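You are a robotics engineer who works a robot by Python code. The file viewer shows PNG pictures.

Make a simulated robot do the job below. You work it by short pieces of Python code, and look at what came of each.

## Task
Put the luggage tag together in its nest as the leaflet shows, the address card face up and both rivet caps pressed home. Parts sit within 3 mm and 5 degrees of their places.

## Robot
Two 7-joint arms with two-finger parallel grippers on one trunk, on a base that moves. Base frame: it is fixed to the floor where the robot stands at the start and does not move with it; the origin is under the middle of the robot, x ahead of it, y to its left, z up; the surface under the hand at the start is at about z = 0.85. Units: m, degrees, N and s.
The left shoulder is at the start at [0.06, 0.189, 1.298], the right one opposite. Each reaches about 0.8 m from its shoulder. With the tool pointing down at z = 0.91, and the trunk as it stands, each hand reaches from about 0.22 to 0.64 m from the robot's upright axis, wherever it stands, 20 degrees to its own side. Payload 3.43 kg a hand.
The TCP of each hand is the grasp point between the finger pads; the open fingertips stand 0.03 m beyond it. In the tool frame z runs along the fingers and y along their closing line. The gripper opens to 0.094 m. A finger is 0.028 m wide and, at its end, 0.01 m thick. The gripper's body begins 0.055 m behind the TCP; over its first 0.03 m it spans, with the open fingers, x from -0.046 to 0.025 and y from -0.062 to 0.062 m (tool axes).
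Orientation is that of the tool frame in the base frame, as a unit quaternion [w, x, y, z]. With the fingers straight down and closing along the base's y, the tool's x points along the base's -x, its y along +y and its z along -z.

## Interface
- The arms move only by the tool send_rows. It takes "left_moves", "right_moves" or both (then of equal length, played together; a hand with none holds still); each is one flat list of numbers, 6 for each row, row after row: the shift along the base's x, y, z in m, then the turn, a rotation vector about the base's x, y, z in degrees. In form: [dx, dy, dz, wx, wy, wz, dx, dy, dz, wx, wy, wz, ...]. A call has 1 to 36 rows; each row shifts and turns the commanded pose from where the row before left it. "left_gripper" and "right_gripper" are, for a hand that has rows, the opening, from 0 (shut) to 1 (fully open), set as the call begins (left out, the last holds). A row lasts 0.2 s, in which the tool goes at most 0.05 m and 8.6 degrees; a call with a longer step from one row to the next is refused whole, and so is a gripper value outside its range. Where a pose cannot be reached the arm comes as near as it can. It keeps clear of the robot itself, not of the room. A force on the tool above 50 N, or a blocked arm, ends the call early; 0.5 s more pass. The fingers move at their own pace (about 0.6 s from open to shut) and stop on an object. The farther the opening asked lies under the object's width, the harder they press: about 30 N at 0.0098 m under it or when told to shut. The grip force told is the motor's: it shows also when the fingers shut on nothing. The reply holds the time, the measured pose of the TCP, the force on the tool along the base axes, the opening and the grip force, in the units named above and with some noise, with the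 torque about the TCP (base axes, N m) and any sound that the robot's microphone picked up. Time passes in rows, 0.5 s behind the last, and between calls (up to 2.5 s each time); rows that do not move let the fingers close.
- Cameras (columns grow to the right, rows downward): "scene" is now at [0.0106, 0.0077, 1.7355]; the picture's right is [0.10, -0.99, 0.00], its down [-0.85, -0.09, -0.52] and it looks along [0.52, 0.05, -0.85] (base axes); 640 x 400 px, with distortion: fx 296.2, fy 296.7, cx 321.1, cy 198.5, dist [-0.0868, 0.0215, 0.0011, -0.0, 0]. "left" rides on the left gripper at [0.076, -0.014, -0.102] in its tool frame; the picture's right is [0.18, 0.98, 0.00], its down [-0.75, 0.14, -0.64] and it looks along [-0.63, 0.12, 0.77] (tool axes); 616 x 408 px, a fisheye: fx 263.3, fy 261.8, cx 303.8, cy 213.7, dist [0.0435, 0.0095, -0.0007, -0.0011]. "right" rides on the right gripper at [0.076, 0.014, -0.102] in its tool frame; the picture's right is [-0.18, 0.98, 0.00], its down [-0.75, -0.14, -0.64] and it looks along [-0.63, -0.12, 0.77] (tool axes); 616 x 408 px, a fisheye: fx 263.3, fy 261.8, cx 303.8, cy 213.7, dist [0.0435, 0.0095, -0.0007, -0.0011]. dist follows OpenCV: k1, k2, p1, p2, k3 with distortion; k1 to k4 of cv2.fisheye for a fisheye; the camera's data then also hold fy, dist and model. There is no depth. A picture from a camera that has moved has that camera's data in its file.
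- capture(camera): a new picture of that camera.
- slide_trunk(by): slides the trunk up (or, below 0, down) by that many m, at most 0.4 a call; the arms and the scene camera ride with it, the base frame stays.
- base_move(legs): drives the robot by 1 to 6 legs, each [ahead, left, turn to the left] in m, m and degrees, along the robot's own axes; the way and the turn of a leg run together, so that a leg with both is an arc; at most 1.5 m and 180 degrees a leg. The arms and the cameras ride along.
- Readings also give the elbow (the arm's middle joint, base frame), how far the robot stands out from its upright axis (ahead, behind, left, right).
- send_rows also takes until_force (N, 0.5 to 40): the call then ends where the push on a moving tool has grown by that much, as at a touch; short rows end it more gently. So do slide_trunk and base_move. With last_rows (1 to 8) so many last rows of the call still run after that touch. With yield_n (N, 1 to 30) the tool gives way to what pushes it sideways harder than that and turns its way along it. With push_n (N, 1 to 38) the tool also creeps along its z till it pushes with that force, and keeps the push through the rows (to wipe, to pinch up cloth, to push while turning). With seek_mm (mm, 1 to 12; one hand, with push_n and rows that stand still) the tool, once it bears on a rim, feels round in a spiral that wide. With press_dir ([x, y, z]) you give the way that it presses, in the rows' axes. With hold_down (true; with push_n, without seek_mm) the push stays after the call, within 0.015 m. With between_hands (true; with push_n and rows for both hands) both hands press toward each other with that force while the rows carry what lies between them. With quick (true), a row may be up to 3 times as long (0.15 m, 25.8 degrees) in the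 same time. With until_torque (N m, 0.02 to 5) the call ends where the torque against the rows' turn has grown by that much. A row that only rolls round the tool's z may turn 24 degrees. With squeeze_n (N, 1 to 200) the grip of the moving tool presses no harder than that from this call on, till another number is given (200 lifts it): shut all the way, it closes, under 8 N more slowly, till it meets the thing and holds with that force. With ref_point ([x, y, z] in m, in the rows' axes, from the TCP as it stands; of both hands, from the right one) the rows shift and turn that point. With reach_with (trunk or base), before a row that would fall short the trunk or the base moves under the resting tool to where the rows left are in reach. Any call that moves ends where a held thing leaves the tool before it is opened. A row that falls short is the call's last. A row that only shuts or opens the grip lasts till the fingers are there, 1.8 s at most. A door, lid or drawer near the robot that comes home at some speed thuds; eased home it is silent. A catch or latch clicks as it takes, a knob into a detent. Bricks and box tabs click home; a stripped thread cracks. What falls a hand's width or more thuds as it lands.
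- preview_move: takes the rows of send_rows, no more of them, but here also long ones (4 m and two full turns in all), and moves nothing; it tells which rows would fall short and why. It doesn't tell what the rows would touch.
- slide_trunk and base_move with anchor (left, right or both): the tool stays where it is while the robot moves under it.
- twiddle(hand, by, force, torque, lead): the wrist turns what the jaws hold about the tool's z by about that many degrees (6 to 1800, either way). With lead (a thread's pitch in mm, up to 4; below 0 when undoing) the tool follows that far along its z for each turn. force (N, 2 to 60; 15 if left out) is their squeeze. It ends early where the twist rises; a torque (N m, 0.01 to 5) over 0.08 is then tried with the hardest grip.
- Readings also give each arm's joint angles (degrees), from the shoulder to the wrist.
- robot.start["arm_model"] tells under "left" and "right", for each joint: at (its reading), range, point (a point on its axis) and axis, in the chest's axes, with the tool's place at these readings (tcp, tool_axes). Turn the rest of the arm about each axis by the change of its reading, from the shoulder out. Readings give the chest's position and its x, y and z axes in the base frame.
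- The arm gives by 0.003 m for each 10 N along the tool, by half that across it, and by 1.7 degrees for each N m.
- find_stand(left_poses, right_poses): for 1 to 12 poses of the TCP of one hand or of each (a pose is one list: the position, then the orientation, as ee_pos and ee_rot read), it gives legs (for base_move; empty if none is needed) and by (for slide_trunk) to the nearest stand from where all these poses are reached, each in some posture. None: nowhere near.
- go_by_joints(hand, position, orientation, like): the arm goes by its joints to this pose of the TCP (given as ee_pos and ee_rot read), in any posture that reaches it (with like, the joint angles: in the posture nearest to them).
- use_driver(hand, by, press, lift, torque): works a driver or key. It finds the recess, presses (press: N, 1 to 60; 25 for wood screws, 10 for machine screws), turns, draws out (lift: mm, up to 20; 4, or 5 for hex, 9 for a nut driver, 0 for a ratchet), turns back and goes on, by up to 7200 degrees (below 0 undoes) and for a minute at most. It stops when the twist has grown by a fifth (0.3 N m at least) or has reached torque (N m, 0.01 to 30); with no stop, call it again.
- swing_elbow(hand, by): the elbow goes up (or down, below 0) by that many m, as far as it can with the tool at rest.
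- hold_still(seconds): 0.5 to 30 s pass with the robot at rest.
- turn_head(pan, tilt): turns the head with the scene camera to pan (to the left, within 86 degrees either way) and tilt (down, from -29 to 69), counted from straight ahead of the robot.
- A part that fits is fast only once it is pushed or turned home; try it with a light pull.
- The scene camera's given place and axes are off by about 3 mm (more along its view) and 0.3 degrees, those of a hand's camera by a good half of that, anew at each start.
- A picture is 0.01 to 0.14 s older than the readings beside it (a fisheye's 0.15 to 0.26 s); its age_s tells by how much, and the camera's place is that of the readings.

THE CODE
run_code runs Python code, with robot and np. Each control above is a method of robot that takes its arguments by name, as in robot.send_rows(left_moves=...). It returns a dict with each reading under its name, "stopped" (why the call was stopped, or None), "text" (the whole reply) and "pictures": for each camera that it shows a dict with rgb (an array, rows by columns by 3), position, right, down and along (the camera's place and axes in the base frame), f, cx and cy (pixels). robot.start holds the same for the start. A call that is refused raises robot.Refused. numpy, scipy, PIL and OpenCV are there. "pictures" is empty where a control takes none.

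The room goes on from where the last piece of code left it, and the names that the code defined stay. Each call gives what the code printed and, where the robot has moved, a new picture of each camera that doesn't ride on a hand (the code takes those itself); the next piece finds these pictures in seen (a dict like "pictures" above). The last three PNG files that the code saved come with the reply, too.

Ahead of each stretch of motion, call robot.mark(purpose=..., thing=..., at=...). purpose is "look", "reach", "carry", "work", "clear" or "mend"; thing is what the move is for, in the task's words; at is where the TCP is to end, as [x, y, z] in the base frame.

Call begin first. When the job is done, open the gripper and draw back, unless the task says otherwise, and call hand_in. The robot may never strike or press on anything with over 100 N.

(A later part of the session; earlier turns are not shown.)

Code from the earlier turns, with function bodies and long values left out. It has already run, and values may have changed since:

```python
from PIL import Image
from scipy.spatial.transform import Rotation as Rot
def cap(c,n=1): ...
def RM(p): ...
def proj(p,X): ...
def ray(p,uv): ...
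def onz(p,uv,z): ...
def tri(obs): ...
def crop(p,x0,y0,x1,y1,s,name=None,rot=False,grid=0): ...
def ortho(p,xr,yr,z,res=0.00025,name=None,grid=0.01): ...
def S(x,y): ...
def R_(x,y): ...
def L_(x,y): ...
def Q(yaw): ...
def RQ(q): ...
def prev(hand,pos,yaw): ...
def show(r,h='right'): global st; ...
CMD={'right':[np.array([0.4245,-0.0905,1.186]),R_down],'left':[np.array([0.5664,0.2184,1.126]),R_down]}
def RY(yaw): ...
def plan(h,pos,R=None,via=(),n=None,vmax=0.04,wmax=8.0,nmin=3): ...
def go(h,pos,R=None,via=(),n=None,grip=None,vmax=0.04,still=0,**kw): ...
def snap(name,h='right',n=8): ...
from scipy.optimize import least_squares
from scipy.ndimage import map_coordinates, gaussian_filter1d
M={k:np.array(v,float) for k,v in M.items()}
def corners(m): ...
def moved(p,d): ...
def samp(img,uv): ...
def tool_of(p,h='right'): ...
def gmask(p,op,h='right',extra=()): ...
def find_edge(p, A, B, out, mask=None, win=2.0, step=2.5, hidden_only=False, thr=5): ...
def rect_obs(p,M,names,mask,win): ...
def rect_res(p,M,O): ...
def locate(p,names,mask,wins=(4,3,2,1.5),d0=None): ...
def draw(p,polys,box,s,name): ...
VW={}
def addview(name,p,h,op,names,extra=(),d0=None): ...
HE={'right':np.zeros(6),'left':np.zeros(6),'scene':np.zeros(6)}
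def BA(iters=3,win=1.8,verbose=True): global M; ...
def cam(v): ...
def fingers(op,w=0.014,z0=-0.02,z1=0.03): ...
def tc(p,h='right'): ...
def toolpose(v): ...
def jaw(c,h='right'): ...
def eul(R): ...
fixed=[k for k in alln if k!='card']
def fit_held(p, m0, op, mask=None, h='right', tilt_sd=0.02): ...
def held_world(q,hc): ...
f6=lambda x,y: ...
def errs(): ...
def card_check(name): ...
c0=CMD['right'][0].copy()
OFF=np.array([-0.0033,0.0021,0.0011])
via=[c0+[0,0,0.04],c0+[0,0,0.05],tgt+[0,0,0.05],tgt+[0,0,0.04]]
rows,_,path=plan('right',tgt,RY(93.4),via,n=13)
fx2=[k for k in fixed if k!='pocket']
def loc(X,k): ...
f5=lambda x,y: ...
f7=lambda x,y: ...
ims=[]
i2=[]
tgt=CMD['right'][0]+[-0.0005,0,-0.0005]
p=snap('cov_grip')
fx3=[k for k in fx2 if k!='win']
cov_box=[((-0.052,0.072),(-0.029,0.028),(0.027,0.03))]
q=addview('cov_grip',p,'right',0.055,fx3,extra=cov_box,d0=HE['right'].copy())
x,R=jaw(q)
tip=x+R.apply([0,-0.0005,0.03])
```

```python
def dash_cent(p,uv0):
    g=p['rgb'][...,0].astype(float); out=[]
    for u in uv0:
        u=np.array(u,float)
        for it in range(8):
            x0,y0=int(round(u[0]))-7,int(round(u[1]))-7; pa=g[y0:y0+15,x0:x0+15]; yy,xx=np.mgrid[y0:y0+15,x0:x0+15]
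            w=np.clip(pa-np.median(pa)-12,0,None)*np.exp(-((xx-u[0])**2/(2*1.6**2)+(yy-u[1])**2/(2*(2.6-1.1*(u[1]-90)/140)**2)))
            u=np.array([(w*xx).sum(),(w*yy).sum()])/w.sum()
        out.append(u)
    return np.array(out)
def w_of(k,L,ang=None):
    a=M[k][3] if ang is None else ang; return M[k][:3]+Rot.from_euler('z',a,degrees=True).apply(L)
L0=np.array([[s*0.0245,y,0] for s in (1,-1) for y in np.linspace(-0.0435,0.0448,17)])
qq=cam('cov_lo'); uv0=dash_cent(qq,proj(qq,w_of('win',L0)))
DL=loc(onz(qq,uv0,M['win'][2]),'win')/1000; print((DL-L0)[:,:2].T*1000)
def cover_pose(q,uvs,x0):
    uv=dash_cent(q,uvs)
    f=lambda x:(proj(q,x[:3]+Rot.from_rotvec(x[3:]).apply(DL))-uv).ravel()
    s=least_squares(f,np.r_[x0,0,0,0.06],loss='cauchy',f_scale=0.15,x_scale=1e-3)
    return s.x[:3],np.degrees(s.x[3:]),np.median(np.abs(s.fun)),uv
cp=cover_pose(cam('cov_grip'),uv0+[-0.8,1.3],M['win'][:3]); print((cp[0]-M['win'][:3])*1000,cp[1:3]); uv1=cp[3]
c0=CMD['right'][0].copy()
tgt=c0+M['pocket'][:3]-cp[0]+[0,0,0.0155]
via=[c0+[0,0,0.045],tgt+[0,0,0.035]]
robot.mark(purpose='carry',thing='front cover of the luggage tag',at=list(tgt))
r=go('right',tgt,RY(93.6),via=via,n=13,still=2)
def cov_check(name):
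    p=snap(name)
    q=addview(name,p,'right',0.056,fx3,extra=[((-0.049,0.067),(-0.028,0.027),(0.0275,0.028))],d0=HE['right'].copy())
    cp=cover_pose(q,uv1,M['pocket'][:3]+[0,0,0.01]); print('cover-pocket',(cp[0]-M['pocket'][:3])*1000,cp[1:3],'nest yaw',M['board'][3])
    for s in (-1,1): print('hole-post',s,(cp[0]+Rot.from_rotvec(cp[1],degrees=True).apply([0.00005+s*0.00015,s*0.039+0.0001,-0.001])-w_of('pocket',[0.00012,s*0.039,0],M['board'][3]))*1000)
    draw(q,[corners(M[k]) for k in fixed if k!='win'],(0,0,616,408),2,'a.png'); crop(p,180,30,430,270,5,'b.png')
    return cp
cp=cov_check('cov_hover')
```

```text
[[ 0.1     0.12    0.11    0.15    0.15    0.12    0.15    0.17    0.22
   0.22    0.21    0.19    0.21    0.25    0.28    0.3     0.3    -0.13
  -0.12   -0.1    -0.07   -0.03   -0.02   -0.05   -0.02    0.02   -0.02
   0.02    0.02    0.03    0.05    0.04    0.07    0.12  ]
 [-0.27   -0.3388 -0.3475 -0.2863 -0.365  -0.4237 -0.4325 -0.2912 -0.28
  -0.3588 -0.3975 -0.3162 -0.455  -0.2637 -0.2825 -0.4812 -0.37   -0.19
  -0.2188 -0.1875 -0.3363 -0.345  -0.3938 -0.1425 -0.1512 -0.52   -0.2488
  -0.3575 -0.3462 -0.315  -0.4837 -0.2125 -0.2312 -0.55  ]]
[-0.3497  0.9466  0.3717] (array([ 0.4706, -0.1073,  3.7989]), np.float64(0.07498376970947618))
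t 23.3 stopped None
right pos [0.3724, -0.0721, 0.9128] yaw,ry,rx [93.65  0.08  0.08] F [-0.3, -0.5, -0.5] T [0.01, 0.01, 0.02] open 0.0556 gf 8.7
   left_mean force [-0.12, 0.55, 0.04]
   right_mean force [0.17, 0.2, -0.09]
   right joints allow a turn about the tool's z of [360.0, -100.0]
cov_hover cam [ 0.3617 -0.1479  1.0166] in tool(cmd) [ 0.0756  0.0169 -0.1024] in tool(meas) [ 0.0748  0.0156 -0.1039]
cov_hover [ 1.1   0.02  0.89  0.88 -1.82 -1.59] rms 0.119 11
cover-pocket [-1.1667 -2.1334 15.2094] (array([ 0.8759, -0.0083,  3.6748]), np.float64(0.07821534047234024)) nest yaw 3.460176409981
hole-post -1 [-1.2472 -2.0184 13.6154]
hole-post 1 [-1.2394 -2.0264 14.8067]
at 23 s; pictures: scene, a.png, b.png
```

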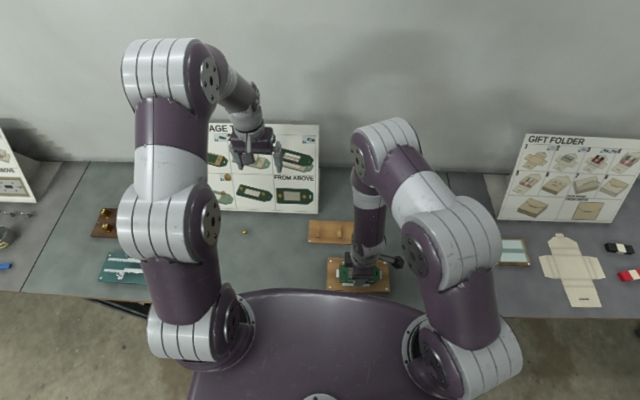

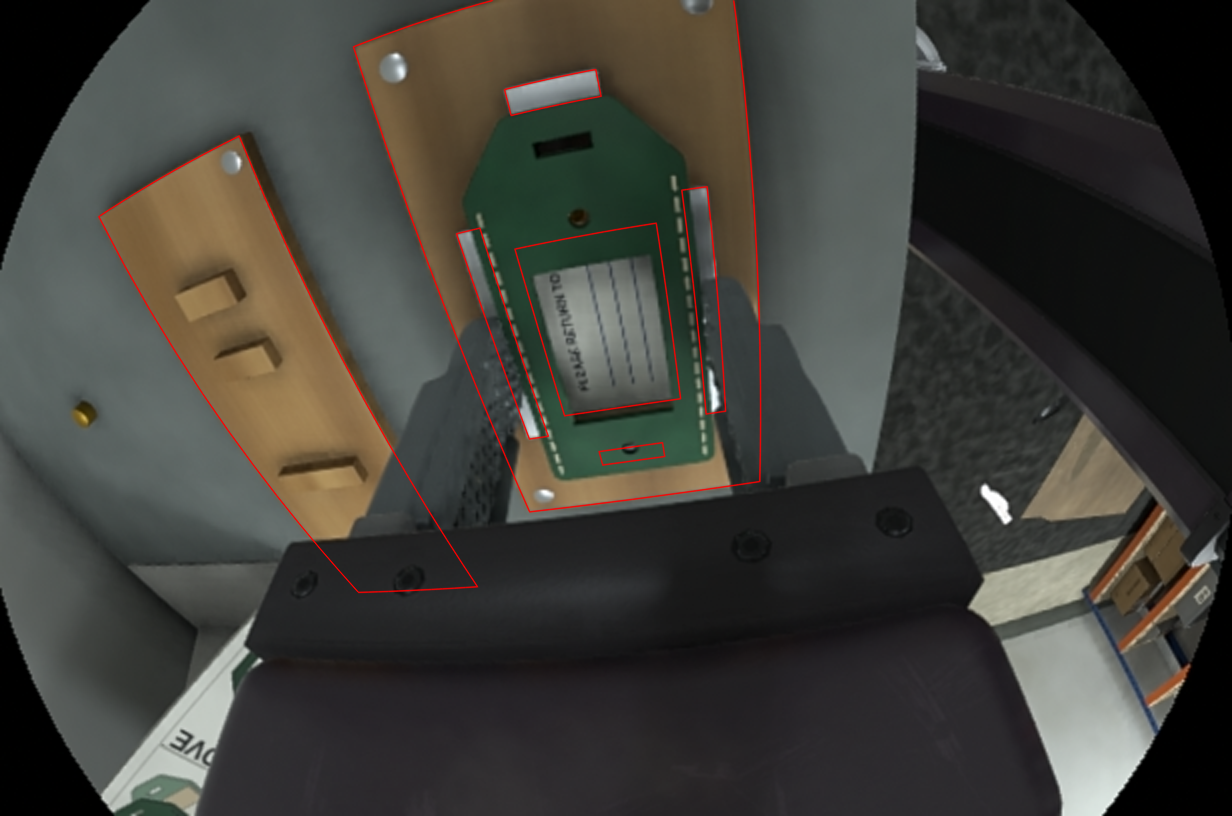

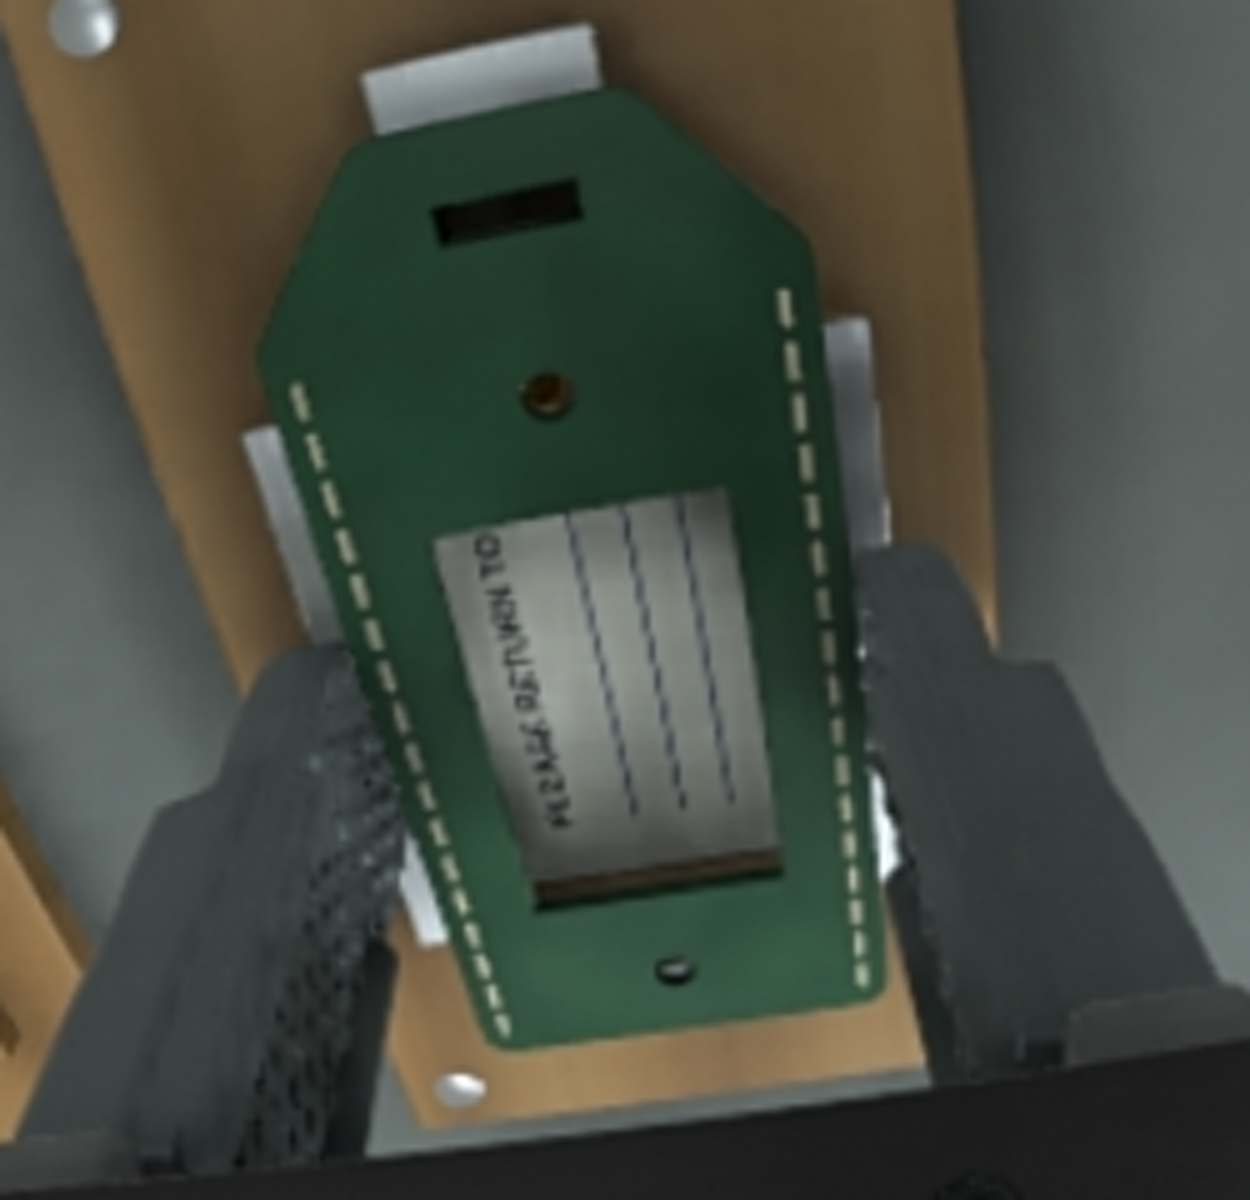

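```python
tgt=CMD['right'][0]+[0.0011,0.0019,-0.0032]
Rc=Rot.from_euler('x',-0.6,degrees=True)*RY(93.6)
robot.mark(purpose='carry',thing='front cover of the luggage tag',at=list(tgt))
r=go('right',tgt,Rc,n=3,still=1,until_force=2.5)
cp=cov_check('cov_tips')
```

```text
t 24.3 stopped None
right pos [0.3731, -0.069, 0.911] yaw,ry,rx [93.57  0.15 -0.49] F [0.5, 0.4, 0.1] T [-0.02, -0.02, 0.02] open 0.0556 gf 9.1
   right joints allow a turn about the tool's z of [360.0, -100.0]
cov_tips cam [ 0.3627 -0.145   1.0145] in tool(cmd) [ 0.0757  0.017  -0.1027] in tool(meas) [ 0.0761  0.0154 -0.1028]
cov_tips [-0.06  0.83  0.76 -1.88 -0.27 -2.55] rms 0.11 11
cover-pocket [ 0.8812 -0.1252 12.9393] (array([0.3004, 0.0663, 3.7102]), np.float64(0.07923101324298187)) nest yaw 3.460176409981
hole-post -1 [ 0.8235 -0.0227 11.7342]
hole-post 1 [ 0.7835 -0.0257 12.1455]
at 24 s; pictures: scene, a.png, b.png
```

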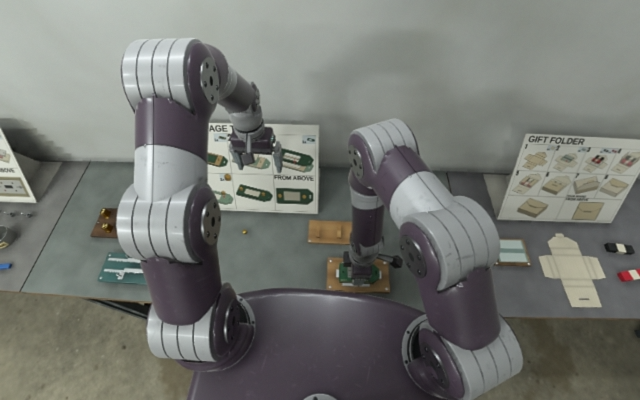

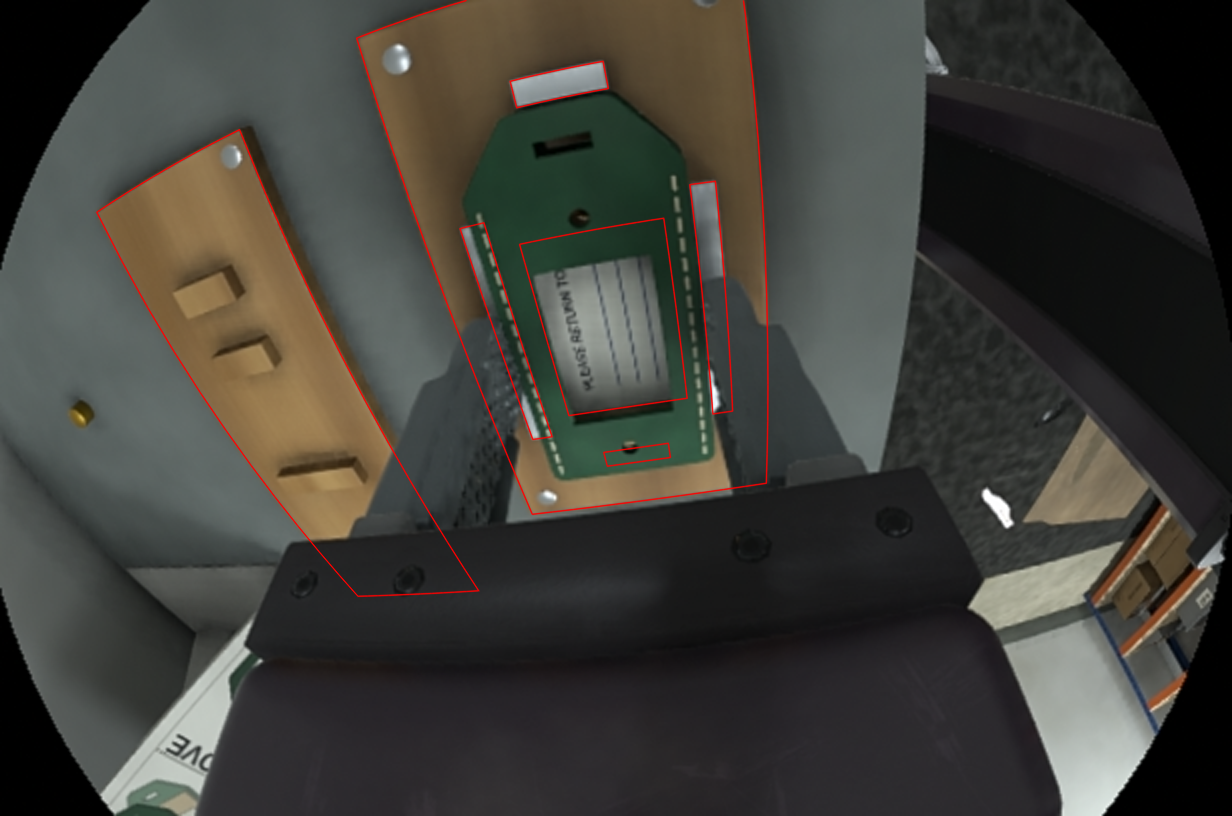

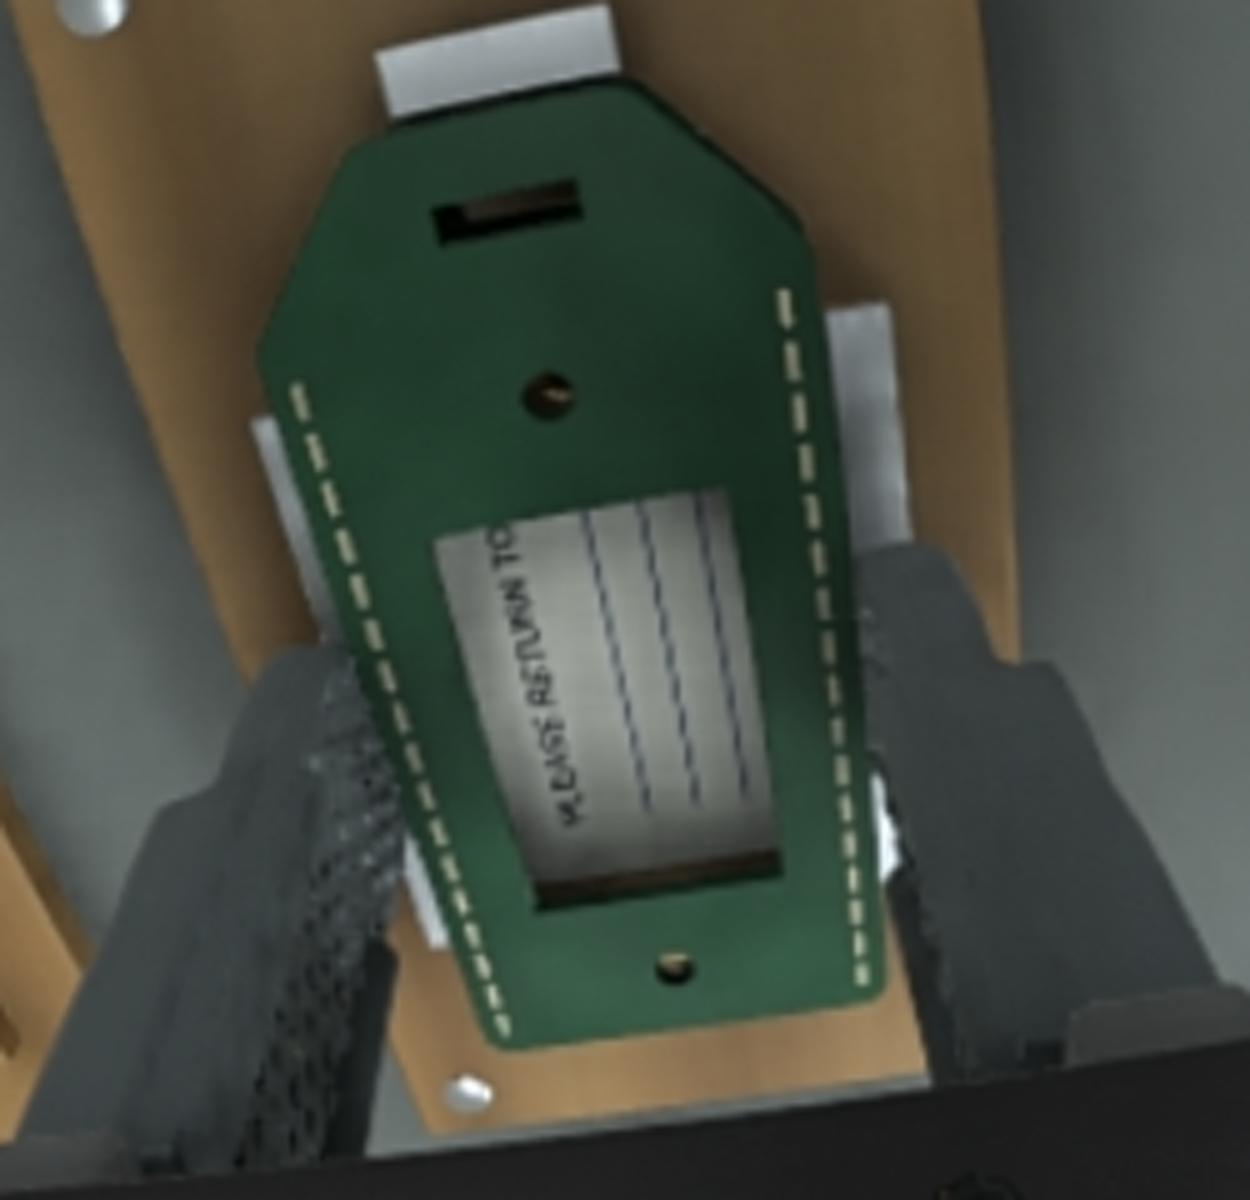

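```python
def rows_go(h,rows,grip=None,**kw):
    rows=np.array([list(r)+[0]*(6-len(r)) for r in rows],float)
    a={h+'_moves':[float(x) for x in rows.ravel()]}
    if grip is not None: a[h+'_gripper']=float(grip)
    r=robot.send_rows(**a,**kw); CMD[h][0]=CMD[h][0]+rows[:,:3].sum(0); show(r,h); return r
rows=[[-0.0006,0,-0.0007],[-0.0001,0,-0.0012]]+[[0,0,-0.0015]]*4+[[0,0,-0.0012],[0,0,-0.001],[0,0,-0.0006],[0,0,-0.0004]]+[[0,0,0]]*2
robot.mark(purpose='carry',thing='front cover of the luggage tag',at=list(CMD['right'][0]+np.sum(rows,0)))
r=rows_go('right',rows,until_force=3.5)
cp=cov_check('cov_down')
```

```text
t 26.8 stopped stopped in row 10 (right hand): the force on the tool changed by as much as was asked; the commanded pose now lies on the row's line, as far along as the tool got
right pos [0.372, -0.0687, 0.9013] yaw,ry,rx [93.57  0.15 -0.49] F [0.3, -0.1, 0.0] T [0.01, 0.0, -0.02] open 0.0556 gf 8.9
   right joints allow a turn about the tool's z of [360.0, -100.0]
   stopped in row 10 (right hand) the force on the tool changed by as much as was asked; the commanded pose now lies on the row's line, as far along as the tool got
cov_down cam [ 0.3638 -0.1451  1.005 ] in tool(cmd) [ 0.0759  0.0152 -0.1043] in tool(meas) [ 0.0766  0.0133 -0.103 ]
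cov_down [ 1.74  1.26  1.57 -1.22 -1.32 -1.06] rms 0.137 12
cover-pocket [0.4908 0.7663 3.0954] (array([0.1055, 0.058 , 3.6971]), np.float64(0.07331944613565611)) nest yaw 3.460176409981
hole-post -1 [0.4246 0.8643 2.0227]
hole-post 1 [0.4022 0.8634 2.1684]
at 27 s; pictures: scene, a.png, b.png
```

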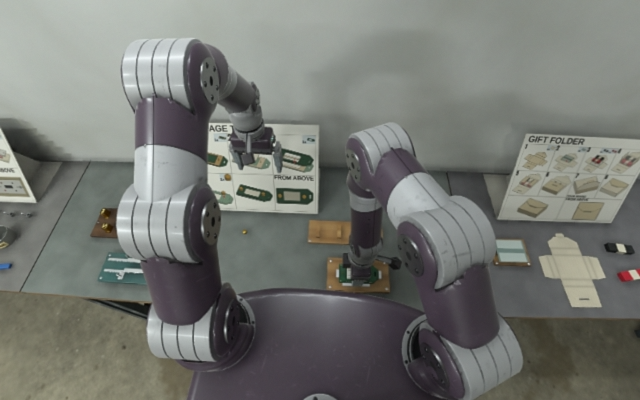

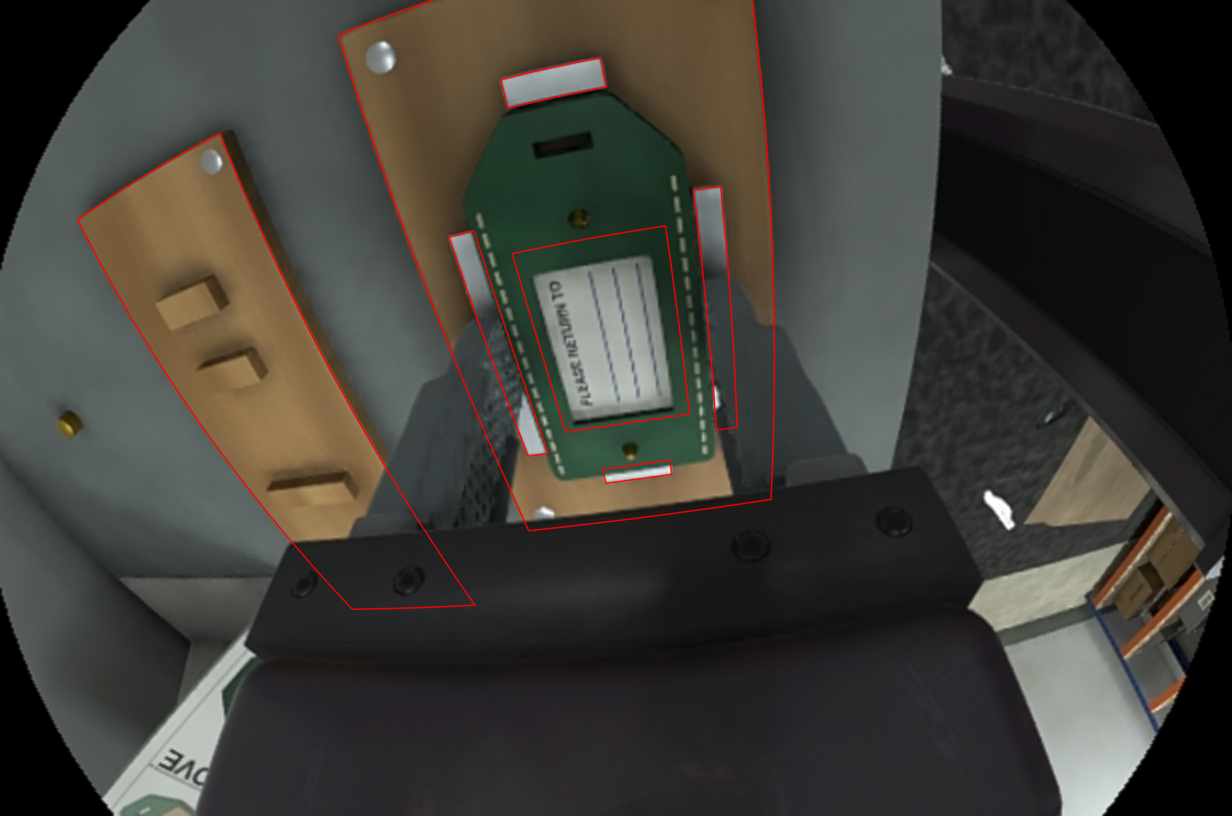

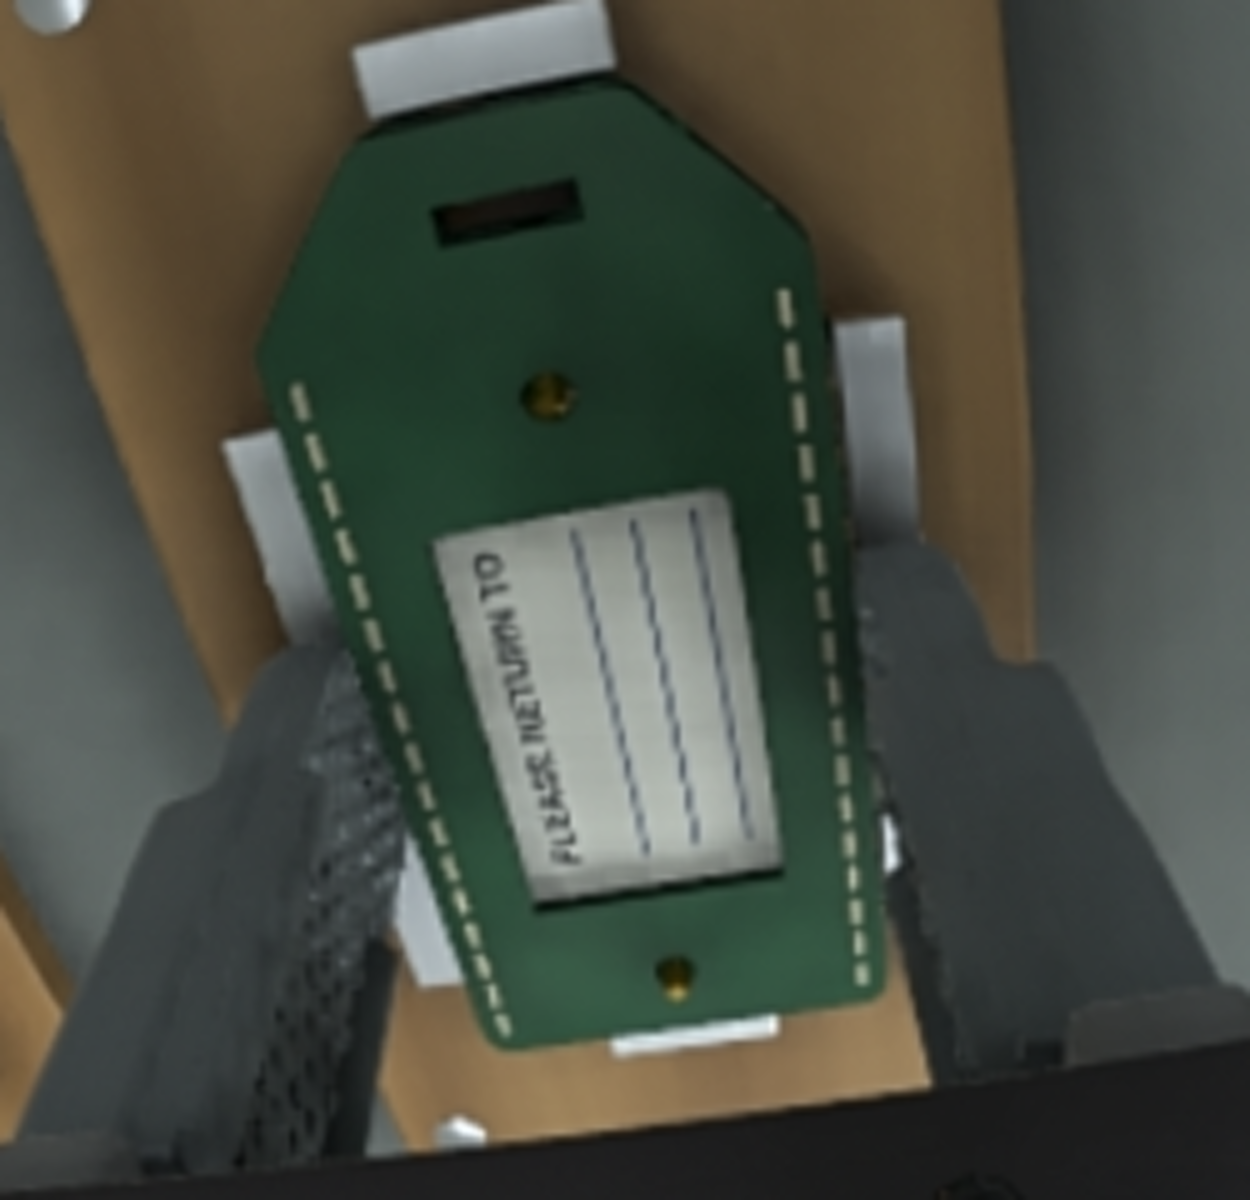

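```python
CMD['right'][0][2]+=0.0012
def cyl_pts(c,rad,z0,z1,C):
    # silhouette points of an upright cylinder as (angle, fraction of height, kind)
    d=C[:2]-c[:2]; a0=np.arctan2(d[1],d[0]); da=np.arccos(min(0.999,rad/np.linalg.norm(d)))
    L=[(a,0.,0) for a in a0+np.linspace(-da,da,13)[1:-1]]+[(a,1.,1) for a in a0+np.linspace(da,2*np.pi-da,13)[1:-1]]
    L+=[(a0+s*da,f,2) for s in(1,-1) for f in (.3,.5,.7)]+[(a,1.,3) for a in a0+np.linspace(-da,da,13)[2:-2]]
    return np.array(L)
def cyl_X(x,L): return np.c_[x[0]+x[4]*np.cos(L[:,0]),x[1]+x[4]*np.sin(L[:,0]),x[2]+L[:,1]*x[3]]
def cyl_obs(q,x,win):
    L=cyl_pts(x,x[4],0,0,q['position']); X=cyl_X(x,L); uv=proj(q,X)
    L2=L.copy(); L2[:,0]+=1e-3*(L[:,2]!=2); L2[:,1]+=1e-3*(L[:,2]==2); tg=proj(q,cyl_X(x,L2))-uv; tg/=np.linalg.norm(tg,axis=1,keepdims=True); nr=np.c_[-tg[:,1],tg[:,0]]
    s=np.arange(-win-1.5,win+1.51,0.1); pr=samp(q['rgb'],uv[:,None]+s[None,:,None]*nr[:,None])
    g=np.linalg.norm(gaussian_filter1d(pr,5,axis=1,order=1),axis=2)*10; g[:,np.abs(s)>win]=0; i=g.argmax(1); ok=(np.abs(s[i])<win-.15)&(g.max(1)>5)
    return L[ok],(uv+s[i][:,None]*nr)[ok],nr[ok]
def cyl_fit(qs,x0,sd=None,keep=None,wins=(3,2,1.5,1.2)):
    x=np.array(x0,float); sd=np.full(5,0.01) if sd is None else np.array(sd)
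    for win in wins:
        O=[cyl_obs(q,x,win) for q in qs]
        if keep is not None: O=[tuple(a[keep(o[0],o[1])] for a in o) for o in O]
        f=lambda x:np.r_[np.concatenate([np.sum((proj(q,cyl_X(x,o[0]))-o[1])*o[2],1) for q,o in zip(qs,O)])/0.2,(x-x0)/sd]
        s=least_squares(f,x,loss='soft_l1',x_scale=1e-3); x=s.x
    print('cyl',(x*1000).round(2),(np.sqrt(np.diag(np.linalg.inv(s.jac.T@s.jac)))*1000).round(2),'rms',(np.std(s.fun)*0.2).round(2))
    return x
def cyl_polys(x):
    a=np.linspace(0,2*np.pi,24,endpoint=False); return [cyl_X(x,np.c_[a,a*0+f]) for f in (0,1)]
def cyl_show(qs,x,name,hw=16,s=10):
    ims=[]
    for q in qs:
        u=proj(q,x[:3]+[0,0,x[3]/2]).round().astype(int); draw(q,cyl_polys(x),(u[0]-hw,u[1]-hw,u[0]+hw,u[1]+hw),s,'/tmp/t.png'); ims.append(np.array(Image.open('/tmp/t.png')))
    Image.fromarray(np.hstack(ims)).save(name)
vs=('card_hi','card_lo','card_hover','cov_lo')
obs=[]
for v,(a,b) in zip(vs,[(150,179),(468-320,180),(797-640,177),(1101-960,170)]):
    u=proj(cam(v),[0.655,-0.059,0.858]).round(); obs.append((cam(v),u-16+(np.array([a,b])+.5)/10-.5))
X,e=tri(obs); print(X,e)
qs=[cam(v) for v in vs+('cov_grip','card_grip','cov_down','card_rel')]
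capA=cyl_fit(qs,[X[0],X[1],X[2]-0.008,0.008,0.007])
cyl_show(qs[:4],capA,'a.png')
capB=cyl_fit([cam('l0'),cam('l1')],np.r_[onz(cam('l1'),[374.3,35.7],capA[2]+0.004)[:2],capA[2:]],sd=[.01,.01,.0003,.0001,.0001])
cyl_show([cam('l0'),cam('l1'),cam('r1')],capB,'b.png')
errs()
```

```text
[ 0.6557 -0.059   0.8594] [array([ 0.1, -0. ]), array([-0.2,  0.1]), array([0., 0.]), array([ 0., -0.])]
cyl [656.29 -58.81 851.28   7.72   6.35] [0.08 0.04 0.07 0.05 0.02] rms 0.25
cyl [479.01 299.23 851.22   7.58   5.81] [0.09 0.14 0.29 0.22 0.07] rms 0.47
card_hi [-3.65  3.24  0.12] [-0.01  0.08  0.03] [-15.7, 50.5, 25.2, 92.1, -0.7, 12.1, -76.8] [0.0887, 0.0007, 1.2975] [0.0021, 0.0005, 1.0]
card_lo [-3.86  2.6   1.74] [-0.09  0.18  0.04] [-15.1, 58.6, 25.5, 85.7, -0.8, 10.1, -77.3] [0.0888, 0.0006, 1.2975] [0.0022, 0.0004, 1.0]
card_grip [-3.05  1.6   0.51] [-0.13  0.11 -0.01] [-15.3, 59.1, 25.5, 85.3, -1.4, 10.2, -76.5] [0.0888, 0.0006, 1.2975] [0.0022, 0.0004, 1.0]
card_hover [-3.45  0.95  0.17] [-0.31  0.15 -0.19] [-27.8, 49.2, 35.0, 108.8, 1.0, -13.0, -66.4] [0.0882, 0.0009, 1.2978] [0.0018, 0.0006, 1.0]
card_down [-3.21  1.75  1.03] [-0.29  0.22  0.01] [-27.9, 50.0, 34.9, 108.1, 1.1, -12.8, -66.8] [0.0882, 0.0009, 1.2978] [0.0018, 0.0006, 1.0]
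card_down2 [-3.03  1.41  0.72] [-0.3   0.21  0.17] [-27.8, 50.1, 35.0, 108.0, 1.0, -13.0, -66.9] [0.0883, 0.0009, 1.2978] [0.0018, 0.0006, 1.0]
card_rel [-2.98  1.8   1.  ] [-0.25  0.25  0.13] [-27.9, 50.1, 34.9, 108.0, 1.1, -12.8, -66.9] [0.0883, 0.0009, 1.2978] [0.0018, 0.0006, 1.0]
cov_lo [-2.87  2.63  0.34] [-0.09  0.11 -0.21] [-30.4, 66.0, 15.4, 82.0, -0.5, 16.6, -62.3] [0.0881, 0.0009, 1.2974] [0.0021, 0.0008, 1.0]
cov_grip [-3.23  3.3   0.2 ] [-0.27  0.09  0.1 ] [-30.4, 65.9, 15.5, 82.1, 0.3, 16.4, -63.4] [0.0881, 0.0008, 1.2974] [0.0022, 0.0008, 1.0]
cov_hover [-4.4   1.19 -0.1 ] [ 0.12  0.22 -0.01] [-27.3, 48.2, 34.0, 111.0, -0.5, -13.1, -65.8] [0.0876, 0.0006, 1.2974] [0.0018, 0.0006, 1.0]
cov_tips [-3.46  1.59  0.85] [0.16 0.27 0.02] [-27.9, 48.8, 33.7, 110.1, 1.7, -12.3, -67.3] [0.0877, 0.0005, 1.2974] [0.0018, 0.0006, 1.0]
cov_down [-3.15  2.5   2.08] [ 0.13  0.2  -0.  ] [-28.2, 50.6, 34.0, 108.5, 1.7, -12.9, -67.0] [0.0877, 0.0006, 1.2973] [0.0018, 0.0006, 1.0]
at 27 s; pictures: a.png, t.png, b.png
```

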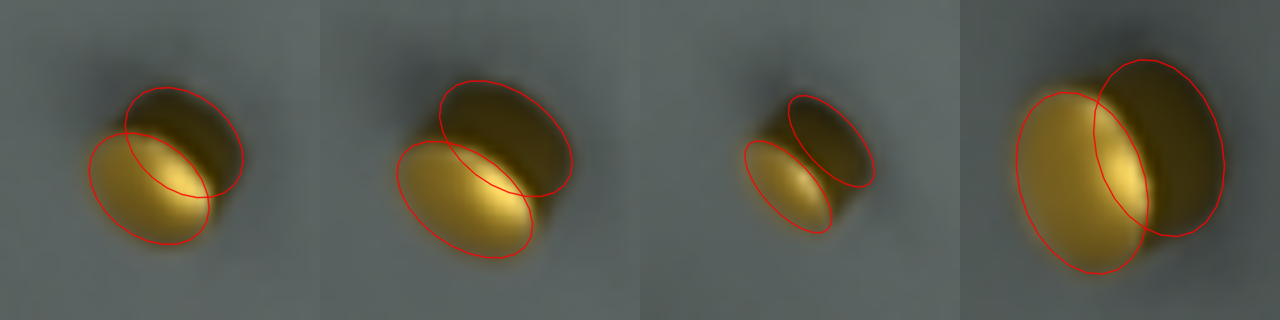

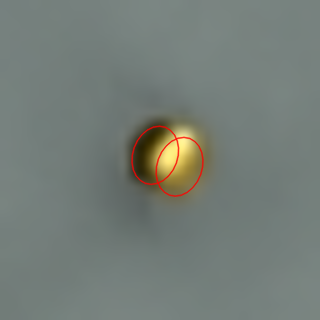

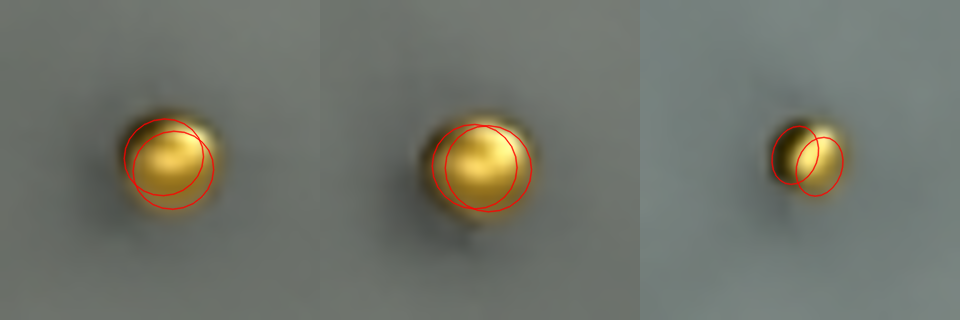

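```python
c0=CMD['right'][0].copy()
tipA=np.array([capA[0],capA[1],capA[2]+0.005])
tgtA=tipA+[0,0,0.03]-np.array([-0.0033+0.0006,0.003,0.001])
print(robot.preview_move(right_moves=[0,0,0.02,0,0,0]+list(tgtA+[0,0,0.05]-c0-[0,0,0.02])+[0.6,0,0]+[0,0,-0.054,0,0,0])['text'])
robot.mark(purpose='clear',thing='front cover of the luggage tag',at=list(c0+[0,0,0.018]))
r=rows_go('right',[[0,0,0],[0,0,0],[0,0,0.004],[0,0,0.007],[0,0,0.007]],grip=0.064/0.094)
p=snap('cov_rel')
q=addview('cov_rel',p,'right',0.064,[k for k in fx3 if k!='wL'],d0=HE['right'].copy())
g=w_of('pocket',DL+[0.0004,0.0006,0.0025],3.7)
cp=cover_pose(q,proj(q,g),M['pocket'][:3]); print('cover-pocket',(cp[0]-M['pocket'][:3])*1000,cp[1:3]); COV=cp
crop(p,180,30,430,270,5,'b.png')
x,R=jaw(q); print((x-CMD['right'][0])*1000)
```

```text
right hand would fall short: row 2, 3 (row 2: the arm can't take that pose from this posture; short by 0.199 m and 0.0 degrees; another posture of the arm reaches the last pose; with reach_with the robot looks for a place from which the rows are in reach)
t 28.5 stopped None
right pos [0.3736, -0.069, 0.9208] yaw,ry,rx [93.57  0.15 -0.49] F [-0.7, 0.8, 0.6] T [0.03, 0.02, -0.06] open 0.0644 gf 0.0
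   right joints allow a turn about the tool's z of [360.0, -100.0]
cov_rel cam [ 0.3641 -0.1454  1.023 ] in tool(cmd) [ 0.0762  0.0149 -0.1031] in tool(meas) [ 0.0765  0.0145 -0.1015]
cov_rel [ 1.39  1.5   1.46  1.65  0.14 -1.6 ] rms 0.111 17
cover-pocket [0.3051 0.6282 3.2122] (array([-0.0874,  0.0372,  3.6952]), np.float64(0.08256834802372737))
[-2.5106  2.3405  1.2135]
at 28 s; pictures: scene, b.png
```

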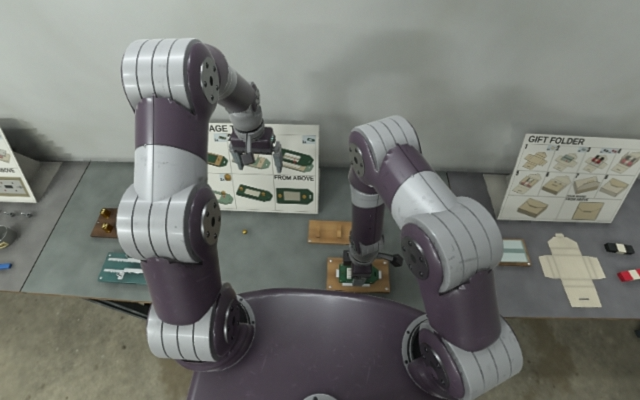

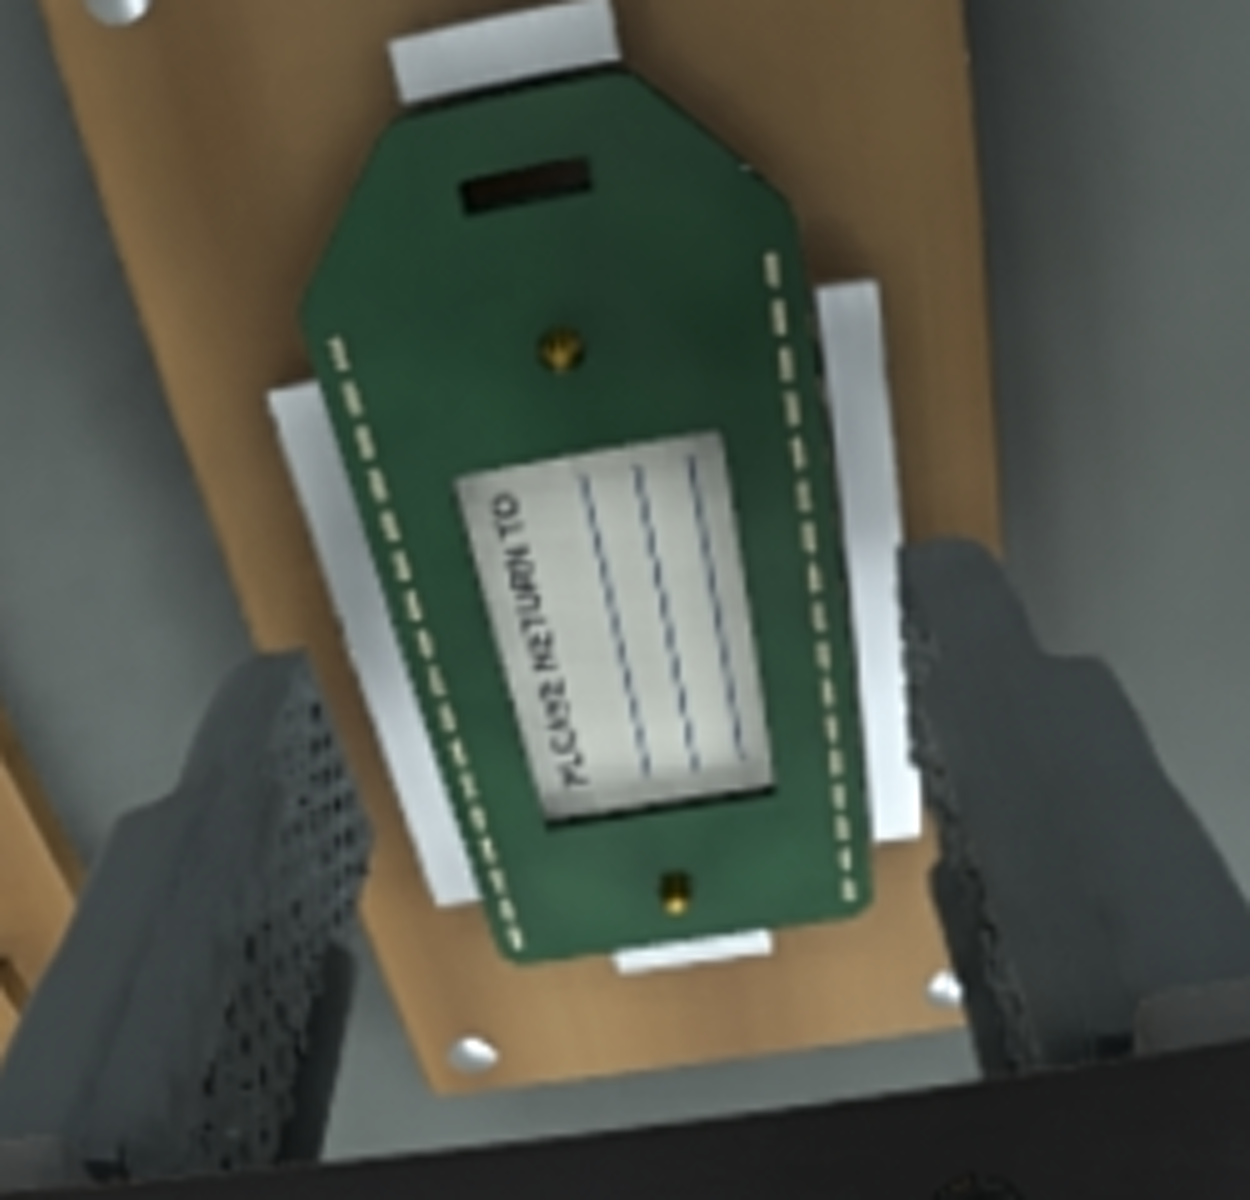

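```python
c0=CMD['right'][0].copy()
rows,c,path=plan('right',tgtA,RY(93.6),via=[c0+[0.01,0,0.03],tgtA+[0,0,0.08],tgtA+[0,0,0.05]],n=16)
rows[:,3:]=0; rows[:3,3]=0.2
print(path)
print(robot.preview_move(right_moves=[float(x) for x in rows.ravel()])['text'])
```

```text
[[ 0.3742 -0.0695  0.9191]
 [ 0.3762 -0.0694  0.9221]
 [ 0.385  -0.0692  0.9274]
 [ 0.4001 -0.0689  0.9326]
 [ 0.4204 -0.0683  0.9371]
 [ 0.4446 -0.0677  0.941 ]
 [ 0.4719 -0.0669  0.9441]
 [ 0.5012 -0.0662  0.9462]
 [ 0.5314 -0.0653  0.9471]
 [ 0.5617 -0.0645  0.9465]
 [ 0.5909 -0.0637  0.944 ]
 [ 0.6179 -0.063   0.9388]
 [ 0.6405 -0.0623  0.9295]
 [ 0.6546 -0.0619  0.9147]
 [ 0.6586 -0.0618  0.8992]
 [ 0.659  -0.0618  0.8889]
 [ 0.659  -0.0618  0.8853]]
every row is in reach
at 28 s; pictures: scene
```

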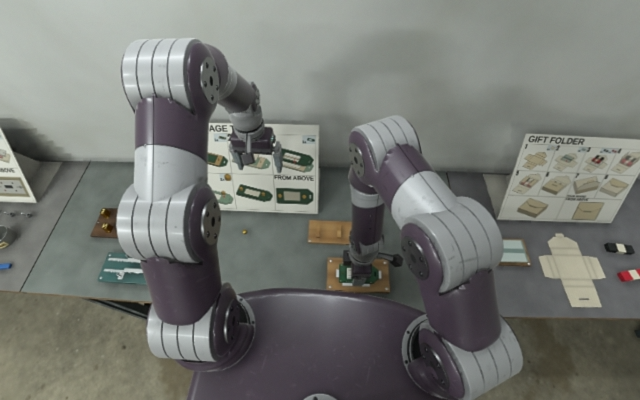

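```python
robot.mark(purpose='reach',thing='rivet cap',at=list(tgtA))
r=rows_go('right',rows,grip=0.034/0.094); CMD['right']=c
p=snap('capA_lo')
q=addview('capA_lo',p,'right',0.035,[k for k in fx3 if k not in('wL','wnear')],d0=HE['right'].copy())
x,R=jaw(q); tip=x+R.apply([0,-0.0005,0.03]); print('tip',tip,eul(R),'tip-cap',(tip-capA[:3])*1000)
xa=cyl_fit([q],capA,sd=[.01,.01,.0003,.0002,.0003])
cyl_show([q],xa,'c.png',24,12)
draw(q,[corners(M[k]) for k in fx3],(0,0,616,408),2,'a.png'); crop(p,230,110,380,250,7,'b.png')
```

```text
t 32.2 stopped None
right pos [0.6587, -0.0616, 0.8881] yaw,ry,rx [93.73  0.16 -0.01] F [-0.3, 0.2, -0.3] T [0.01, 0.01, 0.0] open 0.0342 gf 0.1
   right joints allow a turn about the tool's z of [250.0, -90.0]
capA_lo cam [ 0.6494 -0.1402  0.9891] in tool(cmd) [ 0.0776  0.0145 -0.1038] in tool(meas) [ 0.0778  0.0147 -0.101 ]
capA_lo [ 2.78  1.82 -0.01  2.11  3.12 -0.71] rms 0.069 5
tip [ 0.6567 -0.0613  0.8585] [93.6175 -0.0994  0.193 ] tip-cap [ 0.4207 -2.4715  7.2673]
cyl [656.05 -58.25 851.29   7.75   6.48] [0.05 0.19 0.3  0.13 0.04] rms 0.27
at 32 s; pictures: scene, c.png, a.png, b.png
```

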